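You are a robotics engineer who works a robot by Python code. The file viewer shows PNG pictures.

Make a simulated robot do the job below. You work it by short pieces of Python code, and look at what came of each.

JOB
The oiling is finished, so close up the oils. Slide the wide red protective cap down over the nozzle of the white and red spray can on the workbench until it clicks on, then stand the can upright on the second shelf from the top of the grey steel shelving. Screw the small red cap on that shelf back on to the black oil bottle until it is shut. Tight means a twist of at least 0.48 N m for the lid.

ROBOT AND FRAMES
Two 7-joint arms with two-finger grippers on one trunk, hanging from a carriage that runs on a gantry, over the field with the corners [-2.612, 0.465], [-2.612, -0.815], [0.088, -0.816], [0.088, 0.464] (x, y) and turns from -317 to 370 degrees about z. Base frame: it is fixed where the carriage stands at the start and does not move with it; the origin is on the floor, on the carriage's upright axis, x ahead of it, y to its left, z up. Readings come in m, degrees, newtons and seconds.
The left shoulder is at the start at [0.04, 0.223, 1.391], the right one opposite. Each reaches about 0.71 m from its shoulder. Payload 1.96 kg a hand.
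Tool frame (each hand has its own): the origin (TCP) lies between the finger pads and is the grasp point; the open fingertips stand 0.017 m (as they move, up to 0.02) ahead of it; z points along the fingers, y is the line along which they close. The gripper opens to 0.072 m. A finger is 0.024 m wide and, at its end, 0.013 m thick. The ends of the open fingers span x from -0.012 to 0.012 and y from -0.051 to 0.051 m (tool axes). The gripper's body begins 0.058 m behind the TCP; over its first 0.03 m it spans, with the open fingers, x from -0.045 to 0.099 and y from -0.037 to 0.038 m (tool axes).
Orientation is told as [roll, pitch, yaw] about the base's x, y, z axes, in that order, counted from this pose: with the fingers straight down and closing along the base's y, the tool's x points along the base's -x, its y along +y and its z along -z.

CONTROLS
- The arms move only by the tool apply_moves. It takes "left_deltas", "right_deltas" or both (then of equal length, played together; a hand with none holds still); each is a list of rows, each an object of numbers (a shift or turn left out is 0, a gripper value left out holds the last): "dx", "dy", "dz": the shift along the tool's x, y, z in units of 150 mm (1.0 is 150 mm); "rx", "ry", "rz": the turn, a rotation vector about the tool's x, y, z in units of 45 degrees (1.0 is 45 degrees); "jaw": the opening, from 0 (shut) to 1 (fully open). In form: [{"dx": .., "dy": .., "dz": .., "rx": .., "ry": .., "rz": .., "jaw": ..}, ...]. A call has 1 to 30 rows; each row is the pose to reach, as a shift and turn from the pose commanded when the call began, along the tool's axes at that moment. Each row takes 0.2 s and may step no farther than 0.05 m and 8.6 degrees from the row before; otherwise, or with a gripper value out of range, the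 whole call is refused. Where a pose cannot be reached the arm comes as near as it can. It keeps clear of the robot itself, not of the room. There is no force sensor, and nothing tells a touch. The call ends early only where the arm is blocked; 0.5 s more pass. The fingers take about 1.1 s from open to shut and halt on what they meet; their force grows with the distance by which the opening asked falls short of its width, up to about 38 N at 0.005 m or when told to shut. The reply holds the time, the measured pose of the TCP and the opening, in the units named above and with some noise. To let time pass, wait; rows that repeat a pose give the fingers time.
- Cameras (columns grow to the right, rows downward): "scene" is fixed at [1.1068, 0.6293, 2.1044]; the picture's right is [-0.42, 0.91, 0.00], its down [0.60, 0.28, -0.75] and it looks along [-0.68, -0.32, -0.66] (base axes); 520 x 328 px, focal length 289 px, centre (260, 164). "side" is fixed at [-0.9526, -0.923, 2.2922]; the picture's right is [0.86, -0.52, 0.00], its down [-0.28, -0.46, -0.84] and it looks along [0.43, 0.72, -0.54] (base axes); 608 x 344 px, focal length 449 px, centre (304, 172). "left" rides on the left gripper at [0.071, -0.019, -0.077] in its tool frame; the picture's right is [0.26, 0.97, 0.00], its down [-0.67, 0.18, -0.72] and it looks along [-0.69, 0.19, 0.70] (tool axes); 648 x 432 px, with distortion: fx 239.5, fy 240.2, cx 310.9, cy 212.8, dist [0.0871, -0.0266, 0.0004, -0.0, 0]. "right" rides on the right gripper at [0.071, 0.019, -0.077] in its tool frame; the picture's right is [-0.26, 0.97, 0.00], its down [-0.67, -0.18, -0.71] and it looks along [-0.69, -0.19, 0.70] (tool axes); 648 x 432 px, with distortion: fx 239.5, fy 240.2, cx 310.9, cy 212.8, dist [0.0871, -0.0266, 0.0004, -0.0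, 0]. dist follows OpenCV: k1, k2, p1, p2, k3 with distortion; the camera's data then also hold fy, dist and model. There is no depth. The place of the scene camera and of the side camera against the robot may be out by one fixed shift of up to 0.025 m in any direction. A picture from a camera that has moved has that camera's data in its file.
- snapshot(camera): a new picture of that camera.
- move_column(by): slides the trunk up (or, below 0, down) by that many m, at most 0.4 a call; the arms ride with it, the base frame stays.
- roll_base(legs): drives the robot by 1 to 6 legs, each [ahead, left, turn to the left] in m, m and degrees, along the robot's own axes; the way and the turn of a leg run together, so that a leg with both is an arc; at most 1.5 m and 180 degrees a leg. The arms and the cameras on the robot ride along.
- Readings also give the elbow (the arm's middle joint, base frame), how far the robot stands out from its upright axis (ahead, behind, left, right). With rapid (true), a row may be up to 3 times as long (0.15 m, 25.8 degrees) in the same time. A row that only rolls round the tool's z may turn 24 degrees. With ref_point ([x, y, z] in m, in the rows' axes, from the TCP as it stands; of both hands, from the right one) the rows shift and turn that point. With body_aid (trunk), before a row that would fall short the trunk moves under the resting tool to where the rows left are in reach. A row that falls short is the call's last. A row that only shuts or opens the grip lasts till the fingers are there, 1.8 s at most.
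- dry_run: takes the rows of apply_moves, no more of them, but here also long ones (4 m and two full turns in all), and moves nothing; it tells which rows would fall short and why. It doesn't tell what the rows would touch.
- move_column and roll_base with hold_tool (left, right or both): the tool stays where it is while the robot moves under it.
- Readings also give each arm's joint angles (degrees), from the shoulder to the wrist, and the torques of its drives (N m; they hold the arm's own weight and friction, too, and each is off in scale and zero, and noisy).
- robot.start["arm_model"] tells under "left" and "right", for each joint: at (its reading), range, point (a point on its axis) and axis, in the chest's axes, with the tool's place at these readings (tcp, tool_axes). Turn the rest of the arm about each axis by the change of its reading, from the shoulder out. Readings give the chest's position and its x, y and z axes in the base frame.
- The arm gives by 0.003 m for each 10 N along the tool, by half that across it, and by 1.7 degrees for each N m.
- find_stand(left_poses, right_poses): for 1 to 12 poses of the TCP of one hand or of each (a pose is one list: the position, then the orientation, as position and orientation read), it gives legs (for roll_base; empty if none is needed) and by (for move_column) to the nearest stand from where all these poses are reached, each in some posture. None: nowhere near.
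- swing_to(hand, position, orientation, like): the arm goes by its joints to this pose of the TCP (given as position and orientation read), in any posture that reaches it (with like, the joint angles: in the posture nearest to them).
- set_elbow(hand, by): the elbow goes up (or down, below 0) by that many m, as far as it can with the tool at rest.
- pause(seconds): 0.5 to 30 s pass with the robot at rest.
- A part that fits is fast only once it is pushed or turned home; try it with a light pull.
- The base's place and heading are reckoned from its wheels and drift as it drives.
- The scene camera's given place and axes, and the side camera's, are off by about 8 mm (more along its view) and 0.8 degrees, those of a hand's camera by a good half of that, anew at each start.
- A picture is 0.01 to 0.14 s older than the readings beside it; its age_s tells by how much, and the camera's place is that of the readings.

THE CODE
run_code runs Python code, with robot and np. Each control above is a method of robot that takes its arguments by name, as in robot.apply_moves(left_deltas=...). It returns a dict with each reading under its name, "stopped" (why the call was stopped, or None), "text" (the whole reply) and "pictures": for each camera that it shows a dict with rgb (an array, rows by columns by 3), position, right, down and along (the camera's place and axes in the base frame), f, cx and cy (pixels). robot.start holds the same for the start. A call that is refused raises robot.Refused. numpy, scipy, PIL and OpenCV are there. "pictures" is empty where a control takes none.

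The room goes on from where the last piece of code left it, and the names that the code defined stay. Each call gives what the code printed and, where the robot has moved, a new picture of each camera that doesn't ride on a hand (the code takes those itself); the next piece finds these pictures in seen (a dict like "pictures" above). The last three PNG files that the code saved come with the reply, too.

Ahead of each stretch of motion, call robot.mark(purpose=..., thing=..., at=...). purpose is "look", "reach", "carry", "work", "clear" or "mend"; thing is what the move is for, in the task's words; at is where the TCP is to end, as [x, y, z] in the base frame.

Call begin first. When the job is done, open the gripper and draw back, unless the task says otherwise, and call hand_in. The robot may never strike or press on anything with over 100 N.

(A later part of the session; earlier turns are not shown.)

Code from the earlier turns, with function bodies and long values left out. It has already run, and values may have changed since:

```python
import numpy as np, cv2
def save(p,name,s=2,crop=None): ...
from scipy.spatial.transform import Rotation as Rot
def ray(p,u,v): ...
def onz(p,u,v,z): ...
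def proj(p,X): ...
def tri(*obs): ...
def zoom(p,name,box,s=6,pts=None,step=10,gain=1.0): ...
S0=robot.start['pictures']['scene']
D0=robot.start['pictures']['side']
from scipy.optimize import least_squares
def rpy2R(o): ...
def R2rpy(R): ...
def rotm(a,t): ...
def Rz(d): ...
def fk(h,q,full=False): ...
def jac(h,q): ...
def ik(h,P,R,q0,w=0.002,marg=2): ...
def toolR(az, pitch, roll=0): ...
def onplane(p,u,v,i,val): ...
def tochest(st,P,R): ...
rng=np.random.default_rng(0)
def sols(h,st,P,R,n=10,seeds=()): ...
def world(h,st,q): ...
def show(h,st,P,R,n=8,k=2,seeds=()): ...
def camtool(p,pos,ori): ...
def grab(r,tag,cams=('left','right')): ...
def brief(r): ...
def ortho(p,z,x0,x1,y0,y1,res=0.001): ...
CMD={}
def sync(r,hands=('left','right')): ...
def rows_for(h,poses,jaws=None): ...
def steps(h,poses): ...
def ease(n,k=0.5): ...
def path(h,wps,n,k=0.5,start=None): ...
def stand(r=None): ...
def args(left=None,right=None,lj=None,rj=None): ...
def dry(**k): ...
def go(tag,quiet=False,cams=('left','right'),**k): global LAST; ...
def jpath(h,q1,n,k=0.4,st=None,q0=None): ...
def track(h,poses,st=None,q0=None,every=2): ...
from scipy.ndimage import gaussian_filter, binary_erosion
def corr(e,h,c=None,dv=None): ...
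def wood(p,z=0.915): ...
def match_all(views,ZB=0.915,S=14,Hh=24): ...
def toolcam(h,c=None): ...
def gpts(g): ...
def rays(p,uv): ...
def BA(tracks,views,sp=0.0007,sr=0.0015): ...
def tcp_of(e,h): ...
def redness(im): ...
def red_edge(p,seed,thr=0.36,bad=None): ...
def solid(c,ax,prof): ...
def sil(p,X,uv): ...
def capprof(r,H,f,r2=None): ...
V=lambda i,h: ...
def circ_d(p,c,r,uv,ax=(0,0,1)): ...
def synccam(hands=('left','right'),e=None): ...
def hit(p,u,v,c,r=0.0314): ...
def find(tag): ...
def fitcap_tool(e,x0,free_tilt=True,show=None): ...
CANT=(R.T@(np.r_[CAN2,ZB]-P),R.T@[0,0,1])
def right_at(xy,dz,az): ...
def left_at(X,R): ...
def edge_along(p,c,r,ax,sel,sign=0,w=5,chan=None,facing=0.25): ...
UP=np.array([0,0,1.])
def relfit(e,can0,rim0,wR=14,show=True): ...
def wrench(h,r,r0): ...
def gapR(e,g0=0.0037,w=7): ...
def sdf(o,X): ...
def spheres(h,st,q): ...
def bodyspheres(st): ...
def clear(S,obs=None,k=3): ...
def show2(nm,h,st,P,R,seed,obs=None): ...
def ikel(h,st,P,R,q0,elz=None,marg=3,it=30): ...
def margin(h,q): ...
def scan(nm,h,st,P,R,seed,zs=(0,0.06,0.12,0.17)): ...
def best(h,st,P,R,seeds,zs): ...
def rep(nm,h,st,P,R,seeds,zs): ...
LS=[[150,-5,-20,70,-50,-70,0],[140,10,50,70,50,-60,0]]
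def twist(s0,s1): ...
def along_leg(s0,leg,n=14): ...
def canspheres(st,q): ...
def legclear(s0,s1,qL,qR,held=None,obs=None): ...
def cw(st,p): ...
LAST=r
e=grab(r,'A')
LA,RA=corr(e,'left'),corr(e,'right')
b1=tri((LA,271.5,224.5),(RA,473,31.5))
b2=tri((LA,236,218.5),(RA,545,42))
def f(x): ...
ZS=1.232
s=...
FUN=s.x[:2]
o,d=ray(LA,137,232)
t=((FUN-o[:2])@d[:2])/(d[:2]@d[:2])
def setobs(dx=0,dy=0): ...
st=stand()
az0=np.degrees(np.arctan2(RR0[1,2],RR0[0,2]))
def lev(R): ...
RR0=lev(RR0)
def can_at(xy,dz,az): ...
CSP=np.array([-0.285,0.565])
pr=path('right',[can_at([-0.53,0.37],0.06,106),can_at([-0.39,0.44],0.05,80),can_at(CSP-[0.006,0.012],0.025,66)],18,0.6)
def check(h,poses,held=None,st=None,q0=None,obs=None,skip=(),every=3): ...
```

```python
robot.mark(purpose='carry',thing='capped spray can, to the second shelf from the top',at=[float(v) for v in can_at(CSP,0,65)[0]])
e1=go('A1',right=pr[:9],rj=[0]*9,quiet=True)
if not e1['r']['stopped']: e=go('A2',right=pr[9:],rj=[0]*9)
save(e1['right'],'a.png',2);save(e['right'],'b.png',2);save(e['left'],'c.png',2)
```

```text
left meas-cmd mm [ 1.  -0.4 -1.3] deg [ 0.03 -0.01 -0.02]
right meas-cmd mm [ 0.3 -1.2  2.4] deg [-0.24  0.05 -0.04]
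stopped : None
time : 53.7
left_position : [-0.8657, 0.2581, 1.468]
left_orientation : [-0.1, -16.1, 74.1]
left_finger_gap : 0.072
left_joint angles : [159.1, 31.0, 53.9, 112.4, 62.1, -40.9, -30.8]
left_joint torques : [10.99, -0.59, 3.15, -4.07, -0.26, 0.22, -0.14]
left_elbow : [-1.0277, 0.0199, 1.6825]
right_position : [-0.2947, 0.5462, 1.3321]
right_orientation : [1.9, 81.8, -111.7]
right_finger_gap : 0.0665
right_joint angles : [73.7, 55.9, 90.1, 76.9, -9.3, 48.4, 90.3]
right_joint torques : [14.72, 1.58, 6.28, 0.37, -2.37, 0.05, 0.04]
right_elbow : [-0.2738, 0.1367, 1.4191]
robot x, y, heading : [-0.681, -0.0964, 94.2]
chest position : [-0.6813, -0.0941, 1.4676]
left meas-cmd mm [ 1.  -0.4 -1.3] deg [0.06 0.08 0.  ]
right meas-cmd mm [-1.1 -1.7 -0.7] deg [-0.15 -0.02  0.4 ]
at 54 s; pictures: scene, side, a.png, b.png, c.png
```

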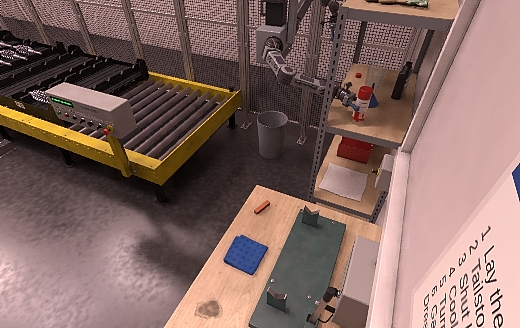

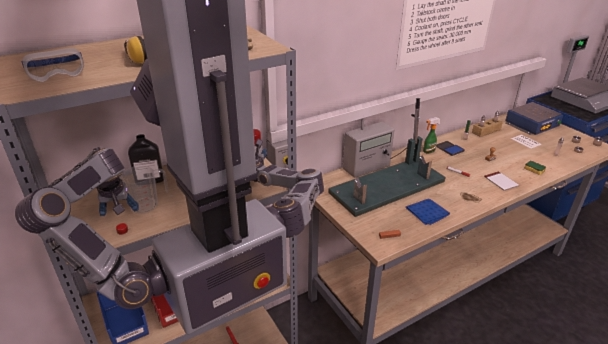

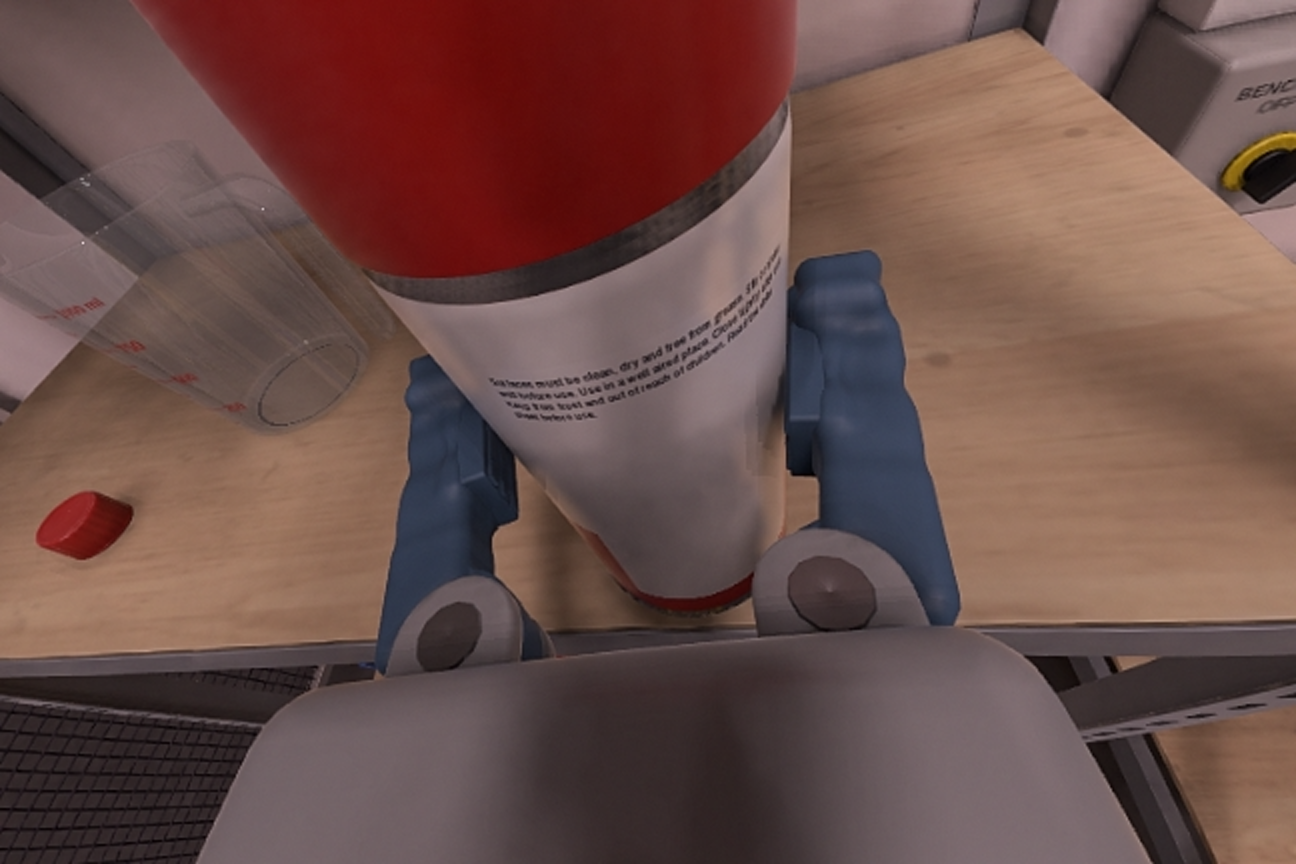

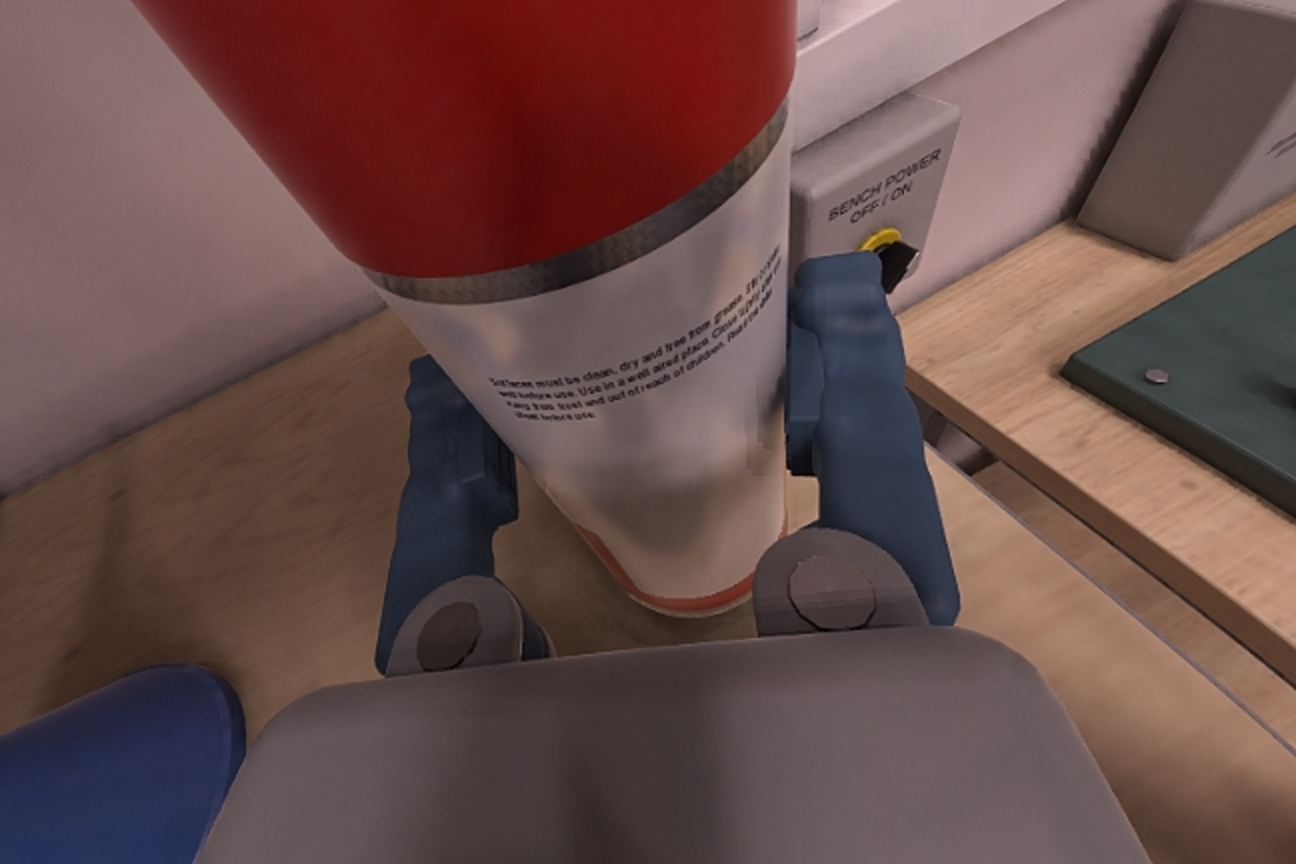

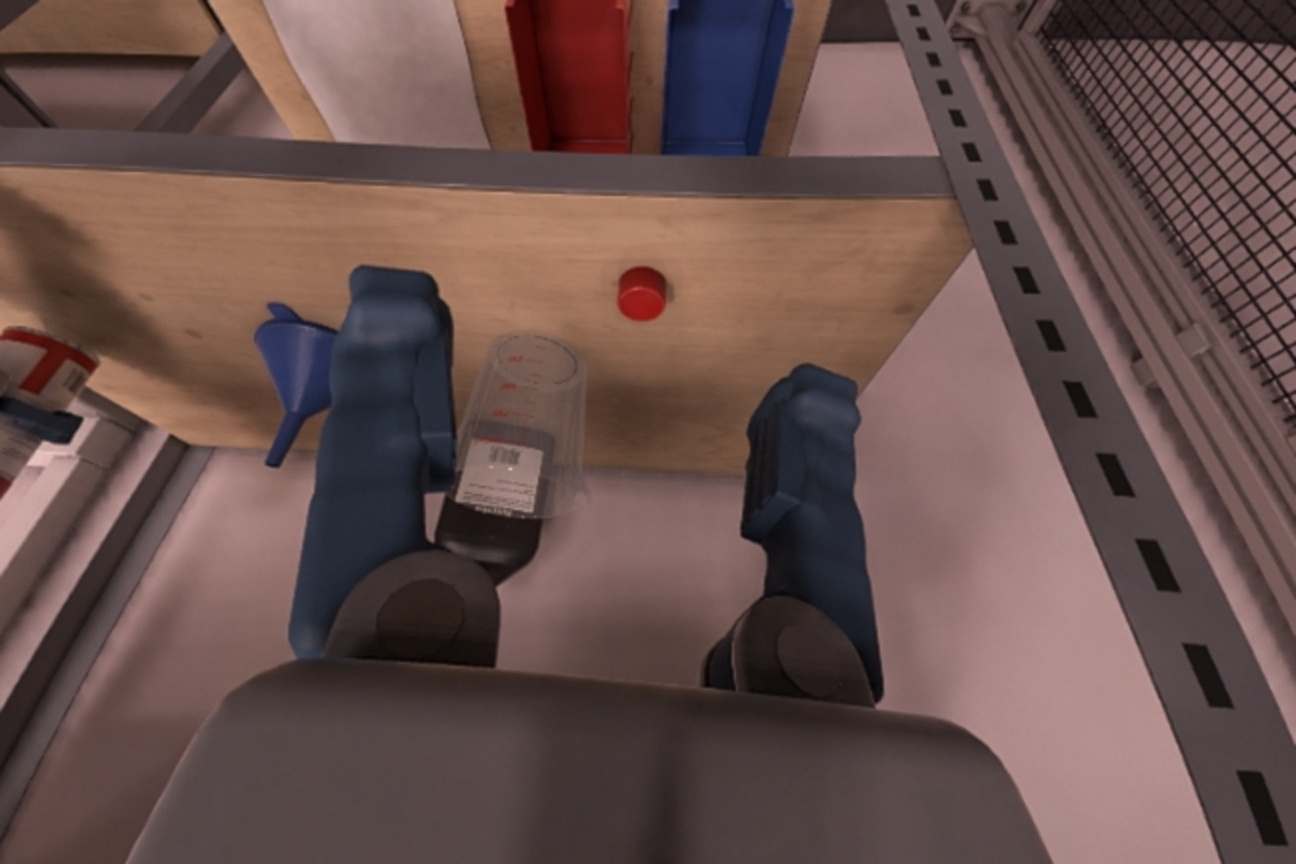

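```python
L2,R1,R2=corr(e,'left'),corr(e1,'right'),corr(e,'right');L1=corr(e1,'left')
print('knot1',tri((L2,73.5,148),(R1,469,179.7)),'knot2',tri((L2,52,189.5),(R1,537.5,66)),'corner',tri((L2,95,222),(R1,510,14.5)))
obs=[]
for p,seed in((L2,(321,148)),(L1,(321,148)),(R1,(42,262))):
    E=red_edge(p,seed,0.33);obs.append((p,E[:,:2]))
def f(x): return np.concatenate([sil(p,solid(x[:3],UP,capprof(x[3],x[4],0.0015)),uv) for p,uv in obs])
s=least_squares(f,[-.862,.452,1.232,.018,.021],loss='soft_l1',f_scale=0.3,x_scale=.001);print('small cap',s.x.round(4),np.median(np.abs(s.fun)));SC=s.x.copy()
def f(x):
    c=x[:3];return np.r_[circ_d(LA,c,x[3],[(254,169.5),(268,167.5),(280,172),(288,182),(284,189.5),(270,191),(255,184),(250,176)]),circ_d(RA,c,x[3],[(397,98),(412,96),(428,100),(436.5,111),(428,123.5),(395,133)]),circ_d(R1,c,x[3],[(129.3,203),(140,183),(165,171),(180,180),(170,200),(141,213)])]
s=least_squares(f,[-.763,.54,1.25,.038],x_scale=.001);print('jug ring',s.x.round(4),s.fun.round(1))
def hp(p,z,box):
    im,uv=ortho(p,z,*box);f_=im.astype(float);r_,g_,b_=[gaussian_filter(f_[...,i],1.5) for i in range(3)]
    m=(r_>50)&(g_/(r_+1)>0.62)&(g_/(r_+1)<0.86)&(b_/(g_+1)<0.9)&(b_/(g_+1)>0.55)&(uv[...,0]>3)&(uv[...,0]<644)&(uv[...,1]>3)&(uv[...,1]<428)
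    m=binary_erosion(m,iterations=6);g=np.log(f_.mean(2)+5);w=m.astype(float)
    return np.clip((gaussian_filter(g*w,2)/(gaussian_filter(w,2)+1e-6)-gaussian_filter(g*w,7)/(gaussian_filter(w,7)+1e-6))*w,-.03,.03),m
box=(-1.0,-0.2,0.385,0.79)
for nm,(a,b) in dict(L2R1=(L2,R1),RAR1=(RA,R1),R1R2=(R1,R2),L2RA=(L2,RA),RAR2=(RA,R2)).items():
    out=[]
    for z in np.arange(1.222,1.245,0.002):
        (A,ma),(B,mb)=hp(a,z,box),hp(b,z,box);m=ma&mb;out.append(round(float((A[m]*B[m]).sum()/np.sqrt((A[m]**2).sum()*(B[m]**2).sum()+1e-12)),2))
    print(nm,m.sum(),out)
print('right edge',[onz(R1,*p,1.232).round(3).tolist() for p in((510,14.5),(647,136))],[onz(R2,*p,1.232).round(3).tolist() for p in((470,228),(640,368))])
```

```text
knot1 (array([-0.30944817,  0.56939906,  1.15840292]), [0.0082, 0.0082]) knot2 (array([-0.22652205,  0.65584588,  1.22934396]), [0.0044, 0.0044]) corner (array([-0.19734456,  0.81638569,  1.22903627]), [0.0008, 0.0008])
small cap [-0.8627  0.4542  1.2305  0.0193  0.0217] 0.12086690939991145
jug ring [-0.7571  0.5661  1.2296  0.0408] [ 0.1  0.3 -0.4 -1.  -0.4 -0.7 -1.5 -0.9 -0.3  0.1 -0.2  0.8 -0.2 -1.2
  0.3  1.7  0.5 -0.1  1.6  0.7]
L2R1 80855 [0.15, 0.23, 0.31, 0.4, 0.46, 0.43, 0.31, 0.22, 0.17, 0.14, 0.13, 0.11]
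RAR1 4831 [0.08, 0.11, 0.15, 0.17, 0.17, 0.18, 0.18, 0.14, 0.13, 0.1, 0.07, 0.06]
R1R2 2236 [-0.08, -0.05, -0.02, 0.03, 0.02, 0.02, -0.0, -0.0, -0.07, -0.12, -0.14, -0.15]
L2RA 10589 [0.39, 0.45, 0.48, 0.5, 0.46, 0.35, 0.23, 0.1, -0.02, -0.1, -0.12, -0.17]
RAR2 1892 [0.05, 0.13, 0.27, 0.47, 0.67, 0.74, 0.53, 0.16, -0.12, -0.26, -0.26, -0.12]
right edge [[-0.201, 0.808, 1.232], [-0.202, 0.52, 1.232]] [[-0.199, 0.536, 1.232], [-0.198, 0.44, 1.232]]
at 54 s; pictures: none, as the robot has not moved
```

```python
ZS=1.2305
print('true tcp',tcp_of(e,'right')[0].round(4),e['r']['right_position'],CMD['right'][0].round(4))
CSP=np.array([-0.282,0.570])
pr=path('right',[can_at(CSP-[0.001,0.002],0.008,65),can_at(CSP,-0.0005,65)],5,0.9)
r0=e['r']
e=go('candown',right=pr,rj=[0]*5);print(wrench('right',e['r'],r0));gapR(e)
P,R=tcp_of(e,'right');print('can base',(P+R@CANT[0]).round(4),(R@CANT[1]).round(4))
zoom(e['left'],'a.png',(0,130,110,270),7,gain=1.6)
```

```text
true tcp [-0.2951  0.5476  1.3326] [-0.2947, 0.5462, 1.3321] [-0.2936  0.5479  1.3328]
stopped : None
time : 55.2
left_position : [-0.8655, 0.2583, 1.4679]
left_orientation : [-0.2, -16.1, 74.1]
left_finger_gap : 0.072
left_joint angles : [159.0, 31.0, 53.9, 112.4, 62.1, -40.9, -30.8]
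left_joint torques : [11.41, -0.57, 2.7, -4.0, -0.21, 0.25, -0.09]
left_elbow : [-1.0277, 0.0199, 1.6825]
right_position : [-0.2846, 0.563, 1.3092]
right_orientation : [1.3, 82.2, -113.8]
right_finger_gap : 0.0665
right_joint angles : [71.9, 50.2, 88.3, 66.0, -12.1, 44.5, 91.6]
right_joint torques : [11.41, 1.49, 4.06, -0.4, -1.06, 0.04, 0.07]
right_elbow : [-0.2931, 0.1549, 1.4071]
robot x, y, heading : [-0.681, -0.0964, 94.2]
chest position : [-0.6812, -0.0939, 1.4677]
left meas-cmd mm [ 1.2 -0.2 -1.4] deg [ 0.03 -0.01 -0.02]
right meas-cmd mm [ 0.1 -1.9  3.4] deg [ 0.25 -0.1  -0.11]
(array([ 1.9,  5.4, -8. ]), array([ 0.08, -0.03, -0.12]), array([-3.31, -0.09, -2.22, -0.77,  1.31, -0.01,  0.03]))
gap mm 3.78 side 0.04 can shift [-0.13  0.17  0.36] 33 34 0.1
can base [-0.2826  0.5688  1.233 ] [-0.0019 -0.0043  1.    ]
at 55 s; pictures: scene, side, a.png
```

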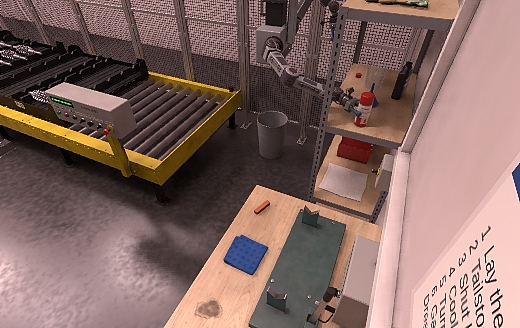

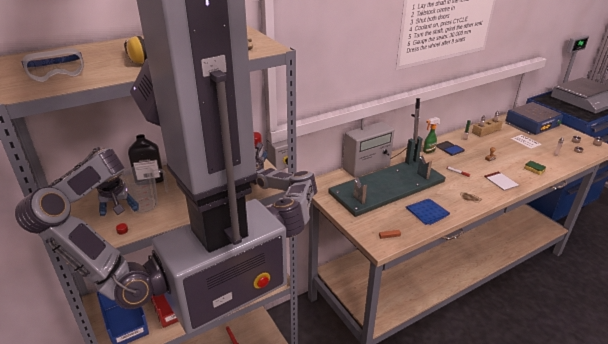

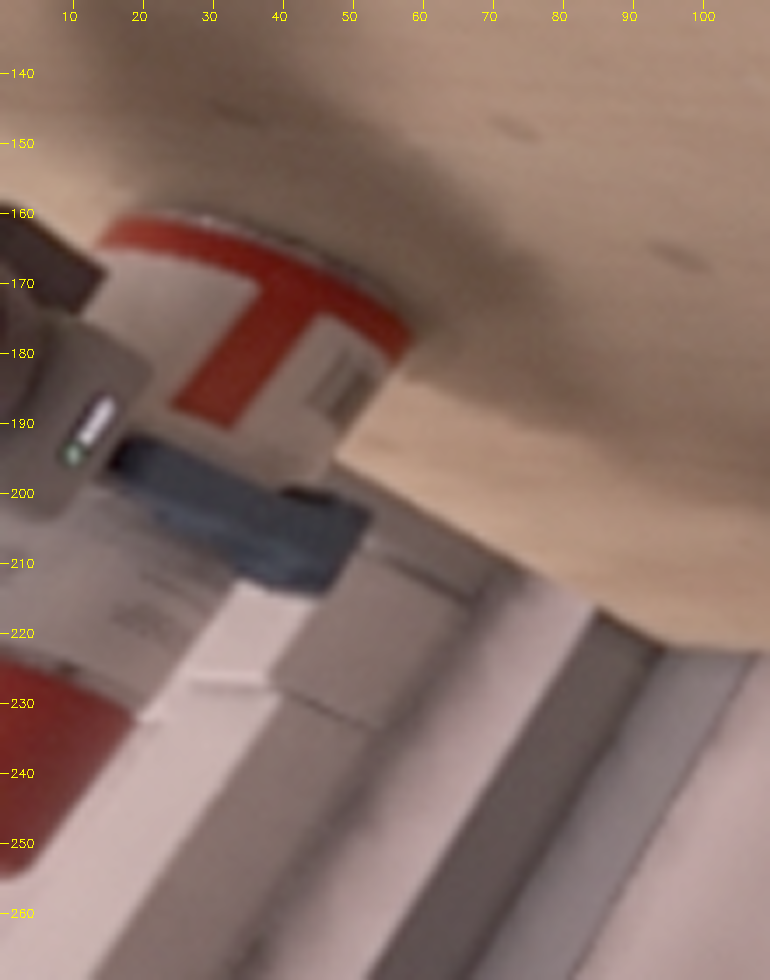

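```python
def fixcam(p,pts,extra=None):
    def mk(x):
        q=dict(p);Q=Rot.from_rotvec(x[3:6]).as_matrix();q['position']=p['position']+x[:3]
        for k in('right','down','along'): q[k]=Q@p[k]
        return q
    def f(x):
        q=mk(x);return np.r_[np.concatenate([(proj(q,X)[0]-uv)/sg for X,uv,sg in pts]),x[:3]/.02,x[3:6]/.015]
    s=least_squares(f,np.zeros(6),x_scale=.01);print(s.x[:3].round(3),np.degrees(s.x[3:]).round(2),s.fun[:-6].round(1));return mk(s.x)
DC=fixcam(D0,[((-0.8627,0.4542,1.2522),(121.3,226.5),.6),((-0.7419,0.7111,1.2594),(136.7,179.7),.6),((-0.6569,0.6911,1.2583),(160,176.7),.6),((-0.537,0.571,1.357),(195.3,160.5),.8),((-0.757,0.566,1.2296),(143.5,205),.7),((-0.197,0.816,1.2305),(249,142),.8),((-1.052,0.374,1.2305),(66.5,263.5),1),((0.7679,0.1784,1.0613),(486,180),1.5),((0.6,0.125,0.902),(470,216.5),3)])
SCc=fixcam(S0,[((-0.8627,0.4542,1.2522),(358,73.5),.6),((-0.537,0.571,1.357),(373.7,82.5),.7),((0.7679,0.1784,1.0613),(189,282.5),1.5),((0.656,0.2734,0.947),(229,281),1.5),((-1.088,0.41,1.2305),(357.5,63.5),2)])
print('beam bottom',onplane(DC,11,118.5,1,0.372),onplane(DC,140,90.5,1,0.372),onplane(DC,286,58,1,0.372),'top',onplane(DC,6,104.5,1,0.372),onplane(DC,285,51.5,1,0.372))
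print('scene beam bottom',onplane(SCc,345.5,18.3,0,-0.195),onplane(SCc,445,30.5,0,-0.195))
print('bottle top',tri((DC,139.7,135.3),(SCc,408.7,62)))
zoom(D0,'a.png',(120,128,175,192),16,gain=2.0,step=5);zoom(S0,'b.png',(385,55,425,105),20,gain=2.0,step=5)
```

```text
[ 0.001  0.003 -0.022] [-0.22 -0.44  0.01] [-0.9 -0.7  0.7 -0.1 -0.7 -0.6 -0.4  0.8  0.9  0.6  0.4 -0.1  0.5  0.8
  0.4 -0.9 -1.9  1.5]
[ 0.01  -0.006 -0.004] [ 0.25 -0.22 -0.32] [ 0.9  0.2 -0.9 -0.2  0.1  0.1 -0.2  0.1 -0.  -0.1]
beam bottom [-1.053  0.372  1.751] [-0.723  0.372  1.759] [-0.237  0.372  1.775] top [-1.052  0.372  1.79 ] [-0.24   0.372  1.798]
scene beam bottom [-0.195  0.409  1.757] [-0.195  0.778  1.757]
bottle top (array([-0.69425967,  0.72256784,  1.44245771]), [0.0006, 0.0006])
at 55 s; pictures: a.png, b.png
```

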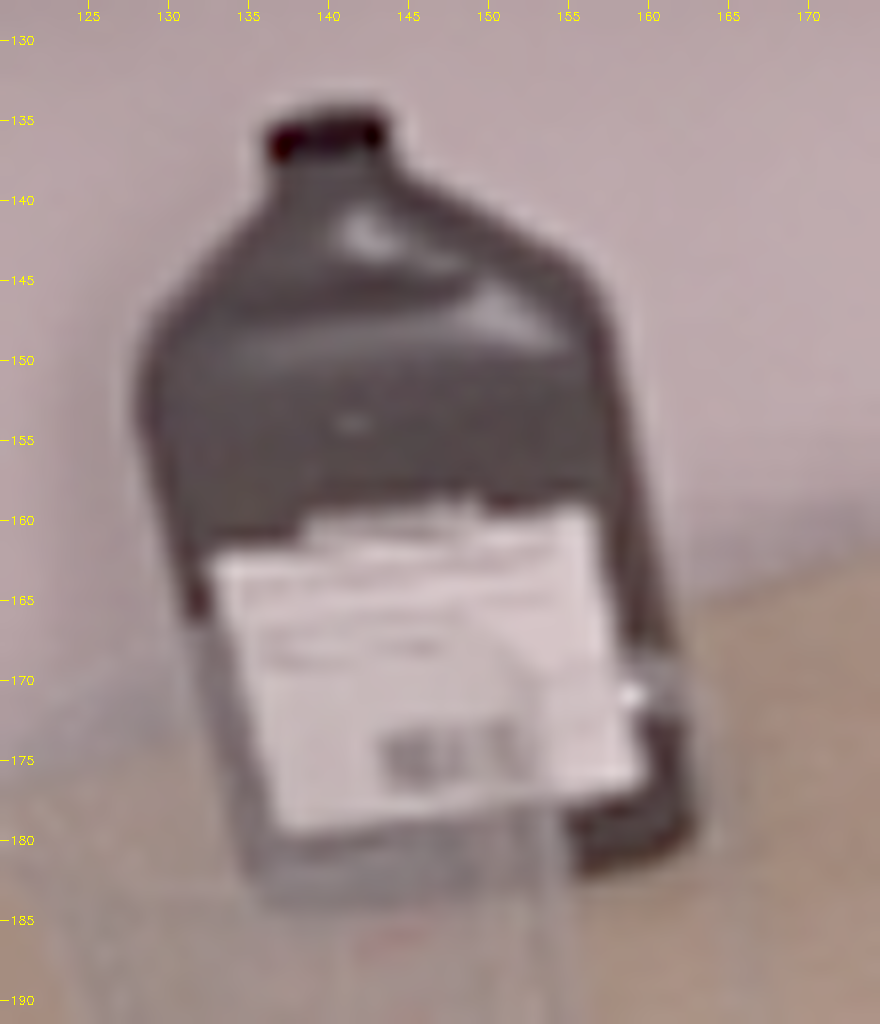

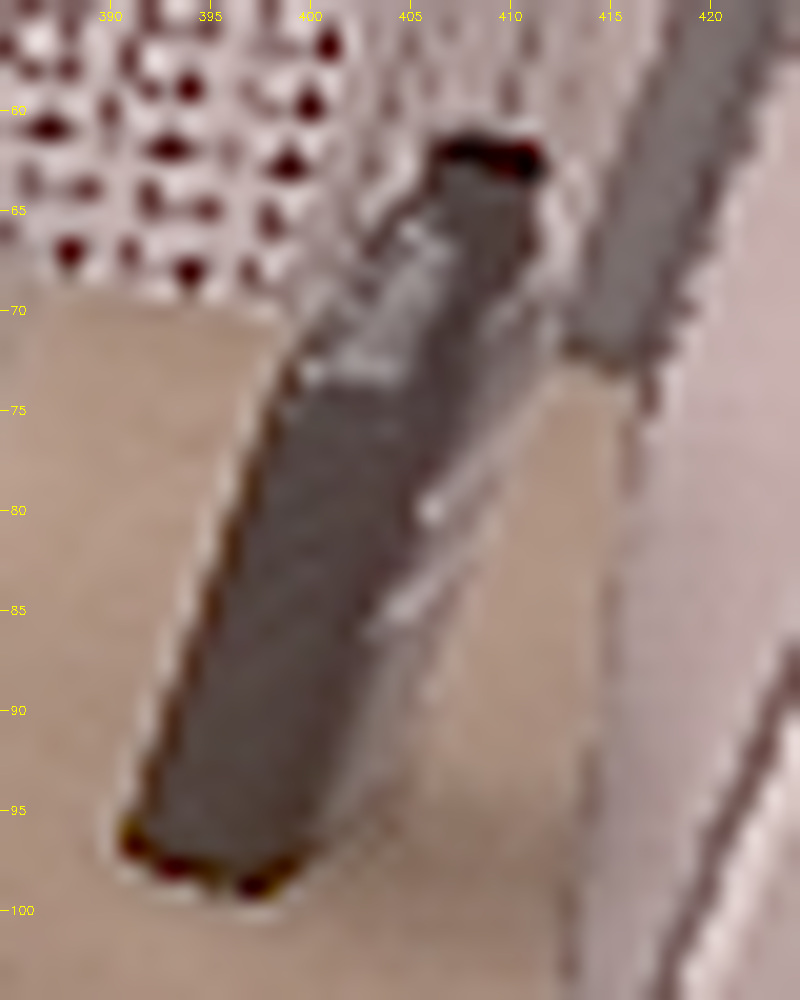

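```python
BOT=np.array([-0.6943,0.7226]);BAZ=166.8
OBS=setobs();OBS['topbeam']=('box',[-1.095,0.372,1.753],[-0.195,0.815,1.80]);OBS['can']=('cyl',CSP,0.032,ZS,ZS+0.175)
OBS['spout']=('cyl',FUN,0.007,ZS,1.36);OBS['jug']=('cyl',[-0.757,0.566],0.058,ZS,1.405)
def bot_at(xy,dz,az,back=0.0,h=0.098,pit=13):
    R=toolR(az,pit,180);d=np.array([np.cos(np.radians(az)),np.sin(np.radians(az)),0])
    return np.r_[xy,ZS+dz+h]-(0.024+back)*d,R
def botspheres(st,q):
    P,R=fk('right',q);P=Rz(st[2])@P+[st[0],st[1],st[3]];R=Rz(st[2])@R;d=R[:,2]*[1,1,0];d/=np.linalg.norm(d);c=P+0.024*d-[0,0,0.098]
    return [(c+d*u+[0,0,z],.025,'held') for u in(-.033,0,.033) for z in(.025,.08,.135)]+[(c+[0,0,.195],.018,'held')]
def mapst(pose,sa,sb):
    p,R=tochest(sa,*pose);return cw(sb,p),Rz(sb[2])@R
stA=stand()
def trial(sB,WS,waz,verbose=False):
    res={}
    hov=bot_at(BOT+[0.0,-0.01],0.12,BAZ-8,0.085)
    hA=mapst(hov,sB,stA);P0,R0_=CMD['right']
    p1=path('right',[(P0-0.06*R0_[:,2]+[0,0,0.005],R0_),(P0-0.085*R0_[:,2]+[-0.03,0,0.07],Rz(15)@R0_),hA],16,0.5)
    def run(nm,poses,st,q,held=None,skip=()):
        m=[];mg=99
        for P,R in poses:
            q,er=ikel('right',st,P,R,q,None,1)
            if er>.002: mg=-1
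            mg=min(mg,margin('right',q));m+=[x for x in clear(spheres('right',st,q)+(held(st,q) if held else []),k=6) if (x[1],x[2]) not in skip][:1]
        res[nm]=(min(m),round(mg));
        if verbose: print(nm,min(m),round(mg),q.round(0),world('right',st,q)[3].round(2))
        return q
    q=run('retract',p1,stA,np.array(LAST['right_joint angles']),skip=[('can','finger'),('can','hand'),('can','cam'),('shelf','hand')])
    if verbose: legclear(stA,sB,np.array(LAST['left_joint angles']),q)
    g=bot_at(BOT,0,BAZ)
    q=run('grasp',path('right',[bot_at(BOT,0.02,BAZ,0.06),g],8,start=hov),sB,q)
    w=bot_at(WS,0,waz)
    q=run('carry',path('right',[bot_at(BOT,0.10,BAZ),bot_at(BOT+[0,-0.04],0.195,BAZ),bot_at(WS+[0.005,0.03],0.195,waz),bot_at(WS,0.1,waz),w],20,start=g),sB,q,botspheres,skip=[('shelf','held')])
    return res,q
for sB in [(-0.645,0.088,106,stA[3]),(-0.625,0.09,106,stA[3]),(-0.64,0.095,110,stA[3]),(-0.61,0.09,104,stA[3])]:
    print(sB,clear(bodyspheres(sB),k=1));trial(sB,np.array([-0.785,0.425]),172,True)
```

```text
(-0.645, 0.088, 106, 1.4677) [(0.048, 'topbeam', 'head')]
retract (0.054, 'upFR', 'fore') 37 [ 91.  61.  98.  86.  24. -27.  83.] [-0.26  0.13  1.47]
[ 0.173 -0.068 11.871] {'L': ((0.059, 'topbeam', 'fore'), array([-6.40e-01,  9.00e-02,  1.06e+02])), 'R': ((-0.02, 'upFR', 'upper'), array([-6.5000e-01,  7.0000e-02,  1.0509e+02])), 'B': ((0.048, 'topbeam', 'head'), array([-6.40e-01,  9.00e-02,  1.06e+02]))}
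grasp (-0.013, 'upFR', 'upper') 31 [ 79.  34.  92.  51.  13. -42.  72.] [-0.39  0.44  1.43]
carry (0.017, 'upFR', 'upper') 10 [ 69.  49.  89. 129.   3.  18.  72.] [-0.32  0.41  1.4 ]
(-0.625, 0.09, 106, 1.4677) [(0.046, 'topbeam', 'head')]
retract (0.054, 'upFR', 'fore') 37 [ 91.  58.  98.  87.  23. -24.  84.] [-0.27  0.14  1.47]
[ 0.172 -0.088 11.871] {'L': ((0.058, 'topbeam', 'fore'), array([-6.20e-01,  9.00e-02,  1.06e+02])), 'R': ((-0.03, 'upFR', 'upper'), array([-6.3000e-01,  6.0000e-02,  1.0417e+02])), 'B': ((0.046, 'topbeam', 'head'), array([-6.20e-01,  9.00e-02,  1.06e+02]))}
grasp (-0.024, 'upFR', 'upper') 30 [ 79.  32.  92.  50.  12. -40.  73.] [-0.38  0.44  1.43]
carry (0.013, 'upFR', 'upper') 13 [ 70.  44.  89. 127.   3.  20.  73.] [-0.32  0.42  1.4 ]
(-0.64, 0.095, 110, 1.4677) [(0.048, 'topbeam', 'head')]
retract (0.053, 'upFR', 'wrist') 35 [ 90.  69.  99.  93.  23. -24.  85.] [-0.24  0.1   1.47]
[ 0.177 -0.08  15.871] {'L': ((0.067, 'topbeam', 'fore'), array([-6.4e-01,  1.0e-01,  1.1e+02])), 'R': ((-0.033, 'upFR', 'upper'), array([-6.4000e-01,  7.0000e-02,  1.0756e+02])), 'B': ((0.048, 'topbeam', 'head'), array([-6.4e-01,  1.0e-01,  1.1e+02]))}
grasp (-0.025, 'upFR', 'upper') 42 [ 78.  44.  93.  62.  11. -36.  73.] [-0.36  0.45  1.43]
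carry (0.012, 'upFR', 'upper') 6 [ 68.  52.  88. 134.   1.  22.  70.] [-0.32  0.43  1.4 ]
(-0.61, 0.09, 104, 1.4677) [(0.044, 'topbeam', 'head')]
retract (0.055, 'upFR', 'fore') 37 [ 91.  52.  98.  84.  23. -23.  84.] [-0.29  0.16  1.47]
[ 0.171 -0.099  9.871] {'L': ((0.052, 'topbeam', 'fore'), array([-6.10e-01,  9.00e-02,  1.04e+02])), 'R': ((-0.032, 'upFR', 'upper'), array([-6.1000e-01,  8.0000e-02,  1.0324e+02])), 'B': ((0.044, 'topbeam', 'head'), array([-6.10e-01,  9.00e-02,  1.04e+02]))}
grasp (-0.028, 'upFR', 'upper') 23 [ 80.  24.  91.  43.  12. -42.  73.] [-0.38  0.44  1.43]
carry (0.012, 'upFR', 'upper') 17 [ 71.  38.  88. 123.   4.  20.  74.] [-0.32  0.42  1.39]
at 55 s; pictures: none, as the robot has not moved
```

```python
for sB,WS,waz in [((-0.71,0.09,106,stA[3]),(-0.86,0.44),168),((-0.73,0.095,108,stA[3]),(-0.88,0.445),168),((-0.71,0.085,103,stA[3]),(-0.86,0.44),168),((-0.75,0.09,105,stA[3]),(-0.89,0.45),168)]:
    print(sB,WS,clear(bodyspheres(sB),k=1));trial(sB,np.array(WS),waz,True)
    zs=(0.03,0.06,0.09,0.12,0.15,0.18,0.21)
    rep('cap','left',sB,[SC[0],SC[1],ZS+0.025],toolR(110,90),LS,zs)
    rep('screw','left',sB,[WS[0],WS[1],ZS+0.24],toolR(110,90),LS,zs)
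```

```text
(-0.71, 0.09, 106, 1.4677) (-0.86, 0.44) [(0.046, 'topbeam', 'head')]
retract (0.014, 'upFR', 'wrist') 36 [ 91.  68.  98.  84.  26. -36.  80.] [-0.24  0.1   1.47]
[ 1.8600e-01 -4.0000e-03  1.1871e+01] {'L': ((0.037, 'upFL', 'finger'), array([-7.10e-01,  9.00e-02,  1.06e+02])), 'R': ((0.012, 'upFR', 'fore'), array([-6.800e-01, -7.000e-02,  9.596e+01])), 'B': ((0.046, 'topbeam', 'head'), array([-7.10e-01,  9.00e-02,  1.06e+02]))}
grasp (0.026, 'upFR', 'upper') 34 [ 79.  43.  92.  54.  14. -47.  70.] [-0.41  0.43  1.43]
carry (0.02, 'jug', 'held') 12 [ 70.  46.  88. 128.   1.  23.  73.] [-0.4   0.42  1.4 ]
  cap       m24 (0.047, 'jug', 'wrist') q[121.   1.  51.  92.  51. -30.   5.] el[-0.98  0.3   1.59]
  screw     m11 (0.026, 'topbeam', 'fore') q[147.  -2.  56.  77.  73. -63. -15.] el[-0.95  0.22  1.68]
(-0.73, 0.095, 108, 1.4677) (-0.88, 0.445) [(0.045, 'topbeam', 'head')]
retract (-0.007, 'upFR', 'wrist') 35 [ 90.  75.  99.  87.  27. -38.  79.] [-0.22  0.07  1.47]
[1.9500e-01 1.2000e-02 1.3871e+01] {'L': ((0.007, 'upFL', 'finger'), array([-7.30e-01,  1.00e-01,  1.08e+02])), 'R': ((-0.009, 'upFR', 'wrist'), array([-6.80e-01, -8.00e-02,  9.52e+01])), 'B': ((0.045, 'topbeam', 'head'), array([-7.30e-01,  1.00e-01,  1.08e+02]))}
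grasp (0.028, 'spout', 'fore') 40 [ 78.  51.  93.  60.  14. -47.  70.] [-0.41  0.43  1.43]
carry (0.02, 'jug', 'held') 10 [ 70.  48.  88. 130.   0.  24.  72.] [-0.42  0.43  1.4 ]
  cap       m18 (0.047, 'jug', 'wrist') q[121.  -4.  52.  90.  49. -31.   7.] el[-0.99  0.3   1.59]
  screw     m15 (0.029, 'topbeam', 'fore') q[148.  -5.  54.  76.  69. -65. -14.] el[-0.96  0.22  1.68]
(-0.71, 0.085, 103, 1.4677) (-0.86, 0.44) [(0.047, 'topbeam', 'head')]
retract (0.028, 'upFR', 'fore') 37 [ 92.  62.  97.  79.  26. -37.  79.] [-0.26  0.13  1.48]
[1.810e-01 2.000e-03 8.871e+00] {'L': ((0.05, 'upFL', 'wrist'), array([-7.10e-01,  9.00e-02,  1.03e+02])), 'R': ((0.024, 'upFR', 'fore'), array([-6.800e-01, -8.000e-02,  9.481e+01])), 'B': ((0.047, 'topbeam', 'head'), array([-7.10e-01,  9.00e-02,  1.03e+02]))}
grasp (0.023, 'spout', 'fore') 24 [ 80.  35.  90.  44.  15. -52.  70.] [-0.43  0.42  1.43]
carry (0.02, 'jug', 'held') 16 [ 71.  42.  89. 124.   3.  20.  74.] [-0.4  0.4  1.4]
  cap       m19 (0.047, 'jug', 'wrist') q[130.  -3.  36.  97.  30. -34.  16.] el[-0.95  0.29  1.62]
  screw     m 8 (0.024, 'topbeam', 'fore') q[147.   1.  57.  79.  75. -61. -15.] el[-0.95  0.23  1.68]
(-0.75, 0.09, 105, 1.4677) (-0.89, 0.45) [(0.045, 'topbeam', 'head')]
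retract (-0.017, 'upFR', 'wrist') 36 [ 92.  70.  98.  80.  28. -42.  77.] [-0.24  0.09  1.48]
[ 0.193  0.037 10.871] {'L': ((0.002, 'upFL', 'wrist'), array([-7.50e-01,  9.00e-02,  1.05e+02])), 'R': ((-0.017, 'upFR', 'wrist'), array([-6.800e-01, -9.000e-02,  9.413e+01])), 'B': ((0.045, 'topbeam', 'head'), array([-7.50e-01,  9.00e-02,  1.05e+02]))}
grasp (0.021, 'spout', 'fore') 31 [ 79.  45.  92.  51.  16. -53.  68.] [-0.44  0.42  1.43]
carry (0.02, 'jug', 'held') 13 [ 70.  47.  89. 126.   3.  19.  73.] [-0.43  0.41  1.4 ]
  cap       m18 (0.035, 'upFL', 'upper') q[121.  -4.  52.  91.  50. -31.  11.] el[-0.99  0.3   1.59]
  screw     m15 (0.029, 'topbeam', 'fore') q[148.  -4.  53.  76.  68. -66. -12.] el[-0.97  0.23  1.68]
at 55 s; pictures: none, as the robot has not moved
```

```python
import time
def trial2(sB,WS,waz,elz,verbose=False):
    hov=bot_at(BOT+[0.0,-0.005],0.075,BAZ-3,0.07)
    q,er=ikel('right',sB,*hov,[110,45,50,75,-15,-35,105],elz)
    if er>.002: return -1,None
    qh=q.copy();worst=[]
    def run(nm,poses,q,held=None,skip=()):
        m=[];mg=99
        for P,R in poses:
            q,er=ikel('right',sB,P,R,q,None,1)
            if er>.002: mg=-1
            mg=min(mg,margin('right',q),(170-q[6]));m+=[x for x in clear(spheres('right',sB,q)+(held(sB,q) if held else []),k=7) if (x[1],x[2]) not in skip and x[2]!='held' and x[1]!='shelf' and (x[1],x[2])!=('jug','finger')][:1]
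        worst.append(min(min(m)[0],mg*0.004))
        if verbose: print('  ',nm,min(m),round(mg),q.round(0),world('right',sB,q)[3].round(2))
        return q
    g=bot_at(BOT,0,BAZ);w=bot_at(WS,0,waz)
    q=run('grasp',[hov]+path('right',[bot_at(BOT,0.02,BAZ,0.055),g],4,start=hov),q)
    q=run('carry',path('right',[bot_at(BOT,0.10,BAZ),bot_at(BOT+[-0.015,-0.04],0.195,BAZ),bot_at(WS+[0.01,0.03],0.195,waz),bot_at(WS,0.1,waz),w],12,0.2,start=g),q)
    return min(worst),qh
t0=time.time();out=[]
for x0 in(-0.63,-0.66,-0.69):
  for th in(103,107):
    for cz in (1.468,1.50):
      for elz in(0.06,0.10,0.13):
        sB=(x0,0.092,th,cz);WS=np.array([x0-0.16,0.435]);v,qh=trial2(sB,WS,169,elz);out.append((v,sB,WS,elz))
print(time.time()-t0)
for v,sB,WS,elz in sorted(out,key=lambda t:-t[0])[:6]:
    print(round(v,3),sB,WS,elz);print('  ',trial2(sB,WS,169,elz,True)[1].round(0))
```

```text
3.3465304374694824
0.029 (-0.69, 0.092, 107, 1.468) [-0.85   0.435] 0.06
   grasp (0.029, 'funnel2', 'fore') 29 [ 91.  36.  44.  49. -43. -39. 117.] [-0.42  0.45  1.45]
   carry (0.031, 'topbeam', 'upper') 12 [114.  21.  30. 127. -43.  28.  89.] [-0.48  0.44  1.55]
   [118.  50.  27.  73. -39. -37. 115.]
0.025 (-0.66, 0.092, 107, 1.468) [-0.82   0.435] 0.06
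   grasp (0.025, 'can', 'fore') 30 [ 91.  33.  46.  50. -39. -37. 114.] [-0.41  0.45  1.45]
   carry (0.039, 'topbeam', 'upper') 12 [112.  25.  33. 127. -39.  27.  87.] [-0.44  0.45  1.54]
   [116.  48.  32.  75. -34. -34. 112.]
0.024 (-0.66, 0.092, 103, 1.468) [-0.82   0.435] 0.06
   grasp (0.024, 'can', 'fore') 12 [ 85.  22.  46.  32. -46. -42. 125.] [-0.43  0.44  1.43]
   carry (0.027, 'topbeam', 'upper') 12 [119.   7.  22. 122. -53.  29.  97.] [-0.48  0.42  1.57]
   [113.  37.  25.  65. -48. -31. 125.]
0.02 (-0.63, 0.092, 103, 1.468) [-0.79   0.435] 0.06
   grasp (0.02, 'can', 'fore') 11 [ 85.  18.  49.  31. -41. -41. 121.] [-0.42  0.44  1.43]
   carry (0.028, 'topbeam', 'upper') 14 [117.  11.  26. 123. -48.  27.  95.] [-0.44  0.42  1.56]
   [112.  35.  31.  66. -42. -29. 122.]
0.02 (-0.63, 0.092, 107, 1.468) [-0.79   0.435] 0.06
   grasp (0.02, 'can', 'fore') 28 [ 91.  29.  48.  48. -35. -35. 113.] [-0.39  0.45  1.45]
   carry (0.042, 'upFR', 'upper') 12 [111.  26.  35. 127. -37.  27.  87.] [-0.4   0.45  1.53]
   [114.  46.  36.  75. -31. -31. 112.]
0.019 (-0.69, 0.092, 103, 1.468) [-0.85   0.435] 0.06
   grasp (0.019, 'spout', 'fore') 6 [ 83.  23.  45.  26. -54. -45. 131.] [-0.45  0.44  1.42]
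   carry (0.028, 'topbeam', 'upper') 6 [124.  -9.   9. 121. -69.  34. 103.] [-0.58  0.39  1.59]
   [112.  36.  15.  58. -61. -30. 134.]
at 55 s; pictures: none, as the robot has not moved
```

```python
out=[]
for x0 in(-0.68,-0.71,-0.74):
  for th in(107,110,113):
    for cz in (1.468,1.505):
      for elz in(0.0,0.025,0.05):
        y0=0.10+(th-107)*0.002+(0.005 if cz>1.5 else 0)
        sB=(x0,y0,th,cz);WS=np.array([x0-0.165,0.44]);v,qh=trial2(sB,WS,168,elz);out.append((v,sB,WS,elz))
zs=(0.03,0.06,0.09,0.12,0.15,0.18,0.21)
for v,sB,WS,elz in sorted(out,key=lambda t:-t[0])[:6]:
    print(round(v,3),sB,WS,elz,clear(bodyspheres(sB),k=1));print('  ',trial2(sB,WS,168,elz,True)[1].round(0))
    rep('cap','left',sB,[SC[0],SC[1],ZS+0.025],toolR(110,90),LS,zs)
    rep('screw','left',sB,[WS[0],WS[1],ZS+0.235],toolR(110,90),LS,zs)
```

```text
0.03 (-0.71, 0.1, 107, 1.468) [-0.875  0.44 ] 0.05 [(0.039, 'topbeam', 'head')]
   grasp (0.03, 'funnel2', 'fore') 37 [ 93.  43.  49.  57. -34. -41. 107.] [-0.41  0.45  1.46]
   carry (0.045, 'jug', 'hand') 11 [109.  27.  39. 127. -35.  29.  86.] [-0.48  0.46  1.52]
   [117.  58.  36.  77. -26. -41. 105.]
  cap       m16 (0.047, 'jug', 'wrist') q[130.  -6.  38.  97.  30. -34.  16.] el[-0.95  0.29  1.62]
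  screw     m10 (0.028, 'topbeam', 'fore') q[147.   2.  59.  82.  74. -60. -15.] el[-0.97  0.23  1.68]
0.03 (-0.74, 0.10600000000000001, 110, 1.468) [-0.905  0.44 ] 0.05 [(0.039, 'topbeam', 'head')]
   grasp (0.03, 'funnel2', 'fore') 42 [ 97.  53.  44.  65. -36. -42. 106.] [-0.42  0.45  1.47]
   carry (0.046, 'spout', 'fore') 7 [109.  29.  36. 131. -38.  32.  82.] [-0.52  0.47  1.52]
   [128.  67.  27.  81. -24. -45. 102.]
  cap       m15 (0.042, 'upFL', 'upper') q[122.  -7.  54.  91.  49. -31.   9.] el[-0.99  0.3   1.59]
  screw     m12 (0.029, 'topbeam', 'fore') q[147.  -1.  59.  80.  72. -61. -15.] el[-0.99  0.22  1.68]
0.03 (-0.71, 0.10600000000000001, 110, 1.468) [-0.875  0.44 ] 0.05 [(0.039, 'topbeam', 'head')]
   grasp (0.033, 'can', 'fore') 46 [ 97.  50.  46.  66. -33. -38. 104.] [-0.4   0.46  1.47]
   carry (0.045, 'jug', 'hand') 7 [107.  32.  39. 131. -35.  32.  81.] [-0.48  0.48  1.51]
   [124.  65.  33.  84. -20. -40. 100.]
  cap       m21 (0.047, 'jug', 'wrist') q[121.  -2.  53.  93.  51. -29.   5.] el[-0.98  0.3   1.59]
  screw     m12 (0.029, 'topbeam', 'fore') q[147.  -1.  59.  80.  72. -61. -15.] el[-0.96  0.22  1.68]
0.03 (-0.71, 0.10600000000000001, 110, 1.468) [-0.875  0.44 ] 0.025 [(0.039, 'topbeam', 'head')]
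   grasp (0.03, 'spout', 'fore') 49 [ 91.  54.  62.  69. -17. -41.  92.] [-0.39  0.45  1.46]
   carry (0.045, 'jug', 'hand') 7 [ 95.  40.  55. 132. -22.  30.  77.] [-0.45  0.47  1.47]
   [111.  71.  57.  85.  -2. -42.  89.]
  cap       m21 (0.047, 'jug', 'wrist') q[121.  -2.  53.  93.  51. -29.   5.] el[-0.98  0.3   1.59]
  screw     m12 (0.029, 'topbeam', 'fore') q[147.  -1.  59.  80.  72. -61. -15.] el[-0.96  0.22  1.68]
0.029 (-0.71, 0.11100000000000002, 110, 1.505) [-0.875  0.44 ] 0.025 [(0.062, 'topbeam', 'head')]
   grasp (0.032, 'spout', 'fore') 45 [ 88.  50.  54.  65. -30. -39.  97.] [-0.4   0.46  1.48]
   carry (0.045, 'jug', 'hand') 7 [ 93.  34.  45. 128. -36.  30.  71.] [-0.47  0.48  1.5 ]
   [113.  69.  44.  85. -16. -40.  93.]
  cap       m15 (0.047, 'jug', 'wrist') q[123.  -8.  41.  95.  34. -28.  13.] el[-0.96  0.3   1.62]
  screw     m23 (0.019, 'topbeam', 'fore') q[147.   2.  56.  91.  58. -56.  -2.] el[-0.97  0.22  1.71]
0.029 (-0.71, 0.1, 107, 1.468) [-0.875  0.44 ] 0.0 [(0.039, 'topbeam', 'head')]
   grasp (0.029, 'spout', 'fore') 42 [ 80.  49.  87.  62.   7. -44.  76.] [-0.4   0.44  1.43]
   carry (0.045, 'jug', 'hand') 11 [ 76.  43.  81. 128.  -4.  27.  74.] [-0.42  0.44  1.41]
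   [ 90.  66.  88.  79.  16. -43.  78.]
  cap       m16 (0.047, 'jug', 'wrist') q[130.  -6.  38.  97.  30. -34.  16.] el[-0.95  0.29  1.62]
  screw     m10 (0.028, 'topbeam', 'fore') q[147.   2.  59.  82.  74. -60. -15.] el[-0.97  0.23  1.68]
at 55 s; pictures: none, as the robot has not moved
```

```python
OBS['bottle']=('cyl',BOT,0.06,ZS,ZS+0.175);OBS['neck']=('cyl',BOT,0.02,ZS,ZS+0.215)
sB=(-0.705,0.098,107,stA[3])
def seqmin(h,poses,st,q,skip=()):
    m=[];mg=99
    for P,R in poses:
        q,er=ikel(h,st,P,R,q,None,1)
        if er>.002: mg=-1
        mg=min(mg,margin(h,q));m+=[x for x in clear(spheres(h,st,q),k=7) if (x[1],x[2]) not in skip and x[1]!='shelf'][:1]
    return q,min(m),mg
def trial3(c,az,verbose=False):
    hA=(cw(stA,c),toolR(stA[2]+az,13,180));P0,R0_=CMD['right']
    p1=path('right',[(P0-0.06*R0_[:,2]+[0,0,0.005],R0_),(P0-0.08*R0_[:,2]+[-0.04,0,0.055],Rz(10)@R0_),hA],9,0.2)
    q,m1,g1=seqmin('right',p1[2:],stA,np.array(LAST['right_joint angles']))
    m2=min(clear(spheres('right',s_,q),k=1)[0] for s_ in along_leg(stA,twist(stA,sB),7))
    qa=q.copy();pre=bot_at(BOT,0.03,BAZ,0.06)
    q,m3,g3=seqmin('right',path('right',[pre],5,0,start=mapst(hA,stA,sB)),sB,q,[('bottle','finger')])
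    if verbose: print(np.round(c,3),round(az),m1,round(g1),m2,m3,round(g3),qa.round(0),q.round(0),world('right',sB,q)[3].round(2))
    return min(m1[0],m2[0],m3[0],g1*.004,g3*.004)
res=[]
for i in range(160):
    c=np.array([rng.uniform(.48,.60),rng.uniform(-.32,-.12),rng.uniform(-.05,.12)]);az=rng.uniform(15,65);res.append((trial3(c,az),c,az))
for v,c,az in sorted(res,key=lambda t:-t[0])[:7]: trial3(c,az,True)
```

```text
[ 0.522 -0.207  0.116] 54 (0.049, 'topbeam', 'cam') 33 (0.041, 'upFR', 'upper') (0.035, 'neck', 'finger') 38 [106.  56. 109.  80.  47. -30.  87.] [ 78.  57. 101.  67.  25. -47.  66.] [-0.35  0.41  1.44]
[ 0.561 -0.256  0.106] 23 (0.04, 'can', 'finger') 33 (0.037, 'upFR', 'upper') (0.035, 'upFR', 'upper') 34 [102.  58. 114.  90.  48.   7.  98.] [ 77.  57. 102.  67.  26. -47.  65.] [-0.36  0.42  1.44]
[ 0.589 -0.241  0.107] 49 (0.04, 'upFR', 'fore') 34 (0.04, 'upFR', 'fore') (0.034, 'neck', 'finger') 41 [109.  45. 101.  54.  47. -36.  77.] [ 76.  57. 104.  66.  28. -46.  63.] [-0.36  0.42  1.44]
[ 0.544 -0.19   0.084] 30 (0.042, 'can', 'finger') 33 (0.039, 'upFR', 'upper') (0.032, 'neck', 'finger') 36 [ 99.  56. 112.  99.  44.   9. 102.] [ 78.  57. 101.  67.  24. -47.  66.] [-0.35  0.41  1.44]
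[ 0.546 -0.196  0.088] 44 (0.049, 'can', 'finger') 35 (0.04, 'upFR', 'upper') (0.032, 'neck', 'finger') 38 [101.  56. 110.  87.  41. -14.  92.] [ 78.  58. 100.  67.  24. -47.  67.] [-0.35  0.41  1.44]
[ 0.588 -0.27   0.119] 17 (0.04, 'can', 'finger') 33 (0.044, 'wall', 'finger') (0.031, 'neck', 'finger') 33 [104.  52. 114.  80.  50.  11.  96.] [ 76.  57. 104.  66.  28. -47.  63.] [-0.36  0.42  1.44]
[ 0.572 -0.225  0.101] 26 (0.041, 'can', 'finger') 35 (0.045, 'upFR', 'upper') (0.031, 'neck', 'finger') 35 [102.  53. 112.  87.  46.   6.  97.] [ 77.  57. 102.  67.  26. -47.  65.] [-0.36  0.42  1.44]
at 55 s; pictures: none, as the robot has not moved
```

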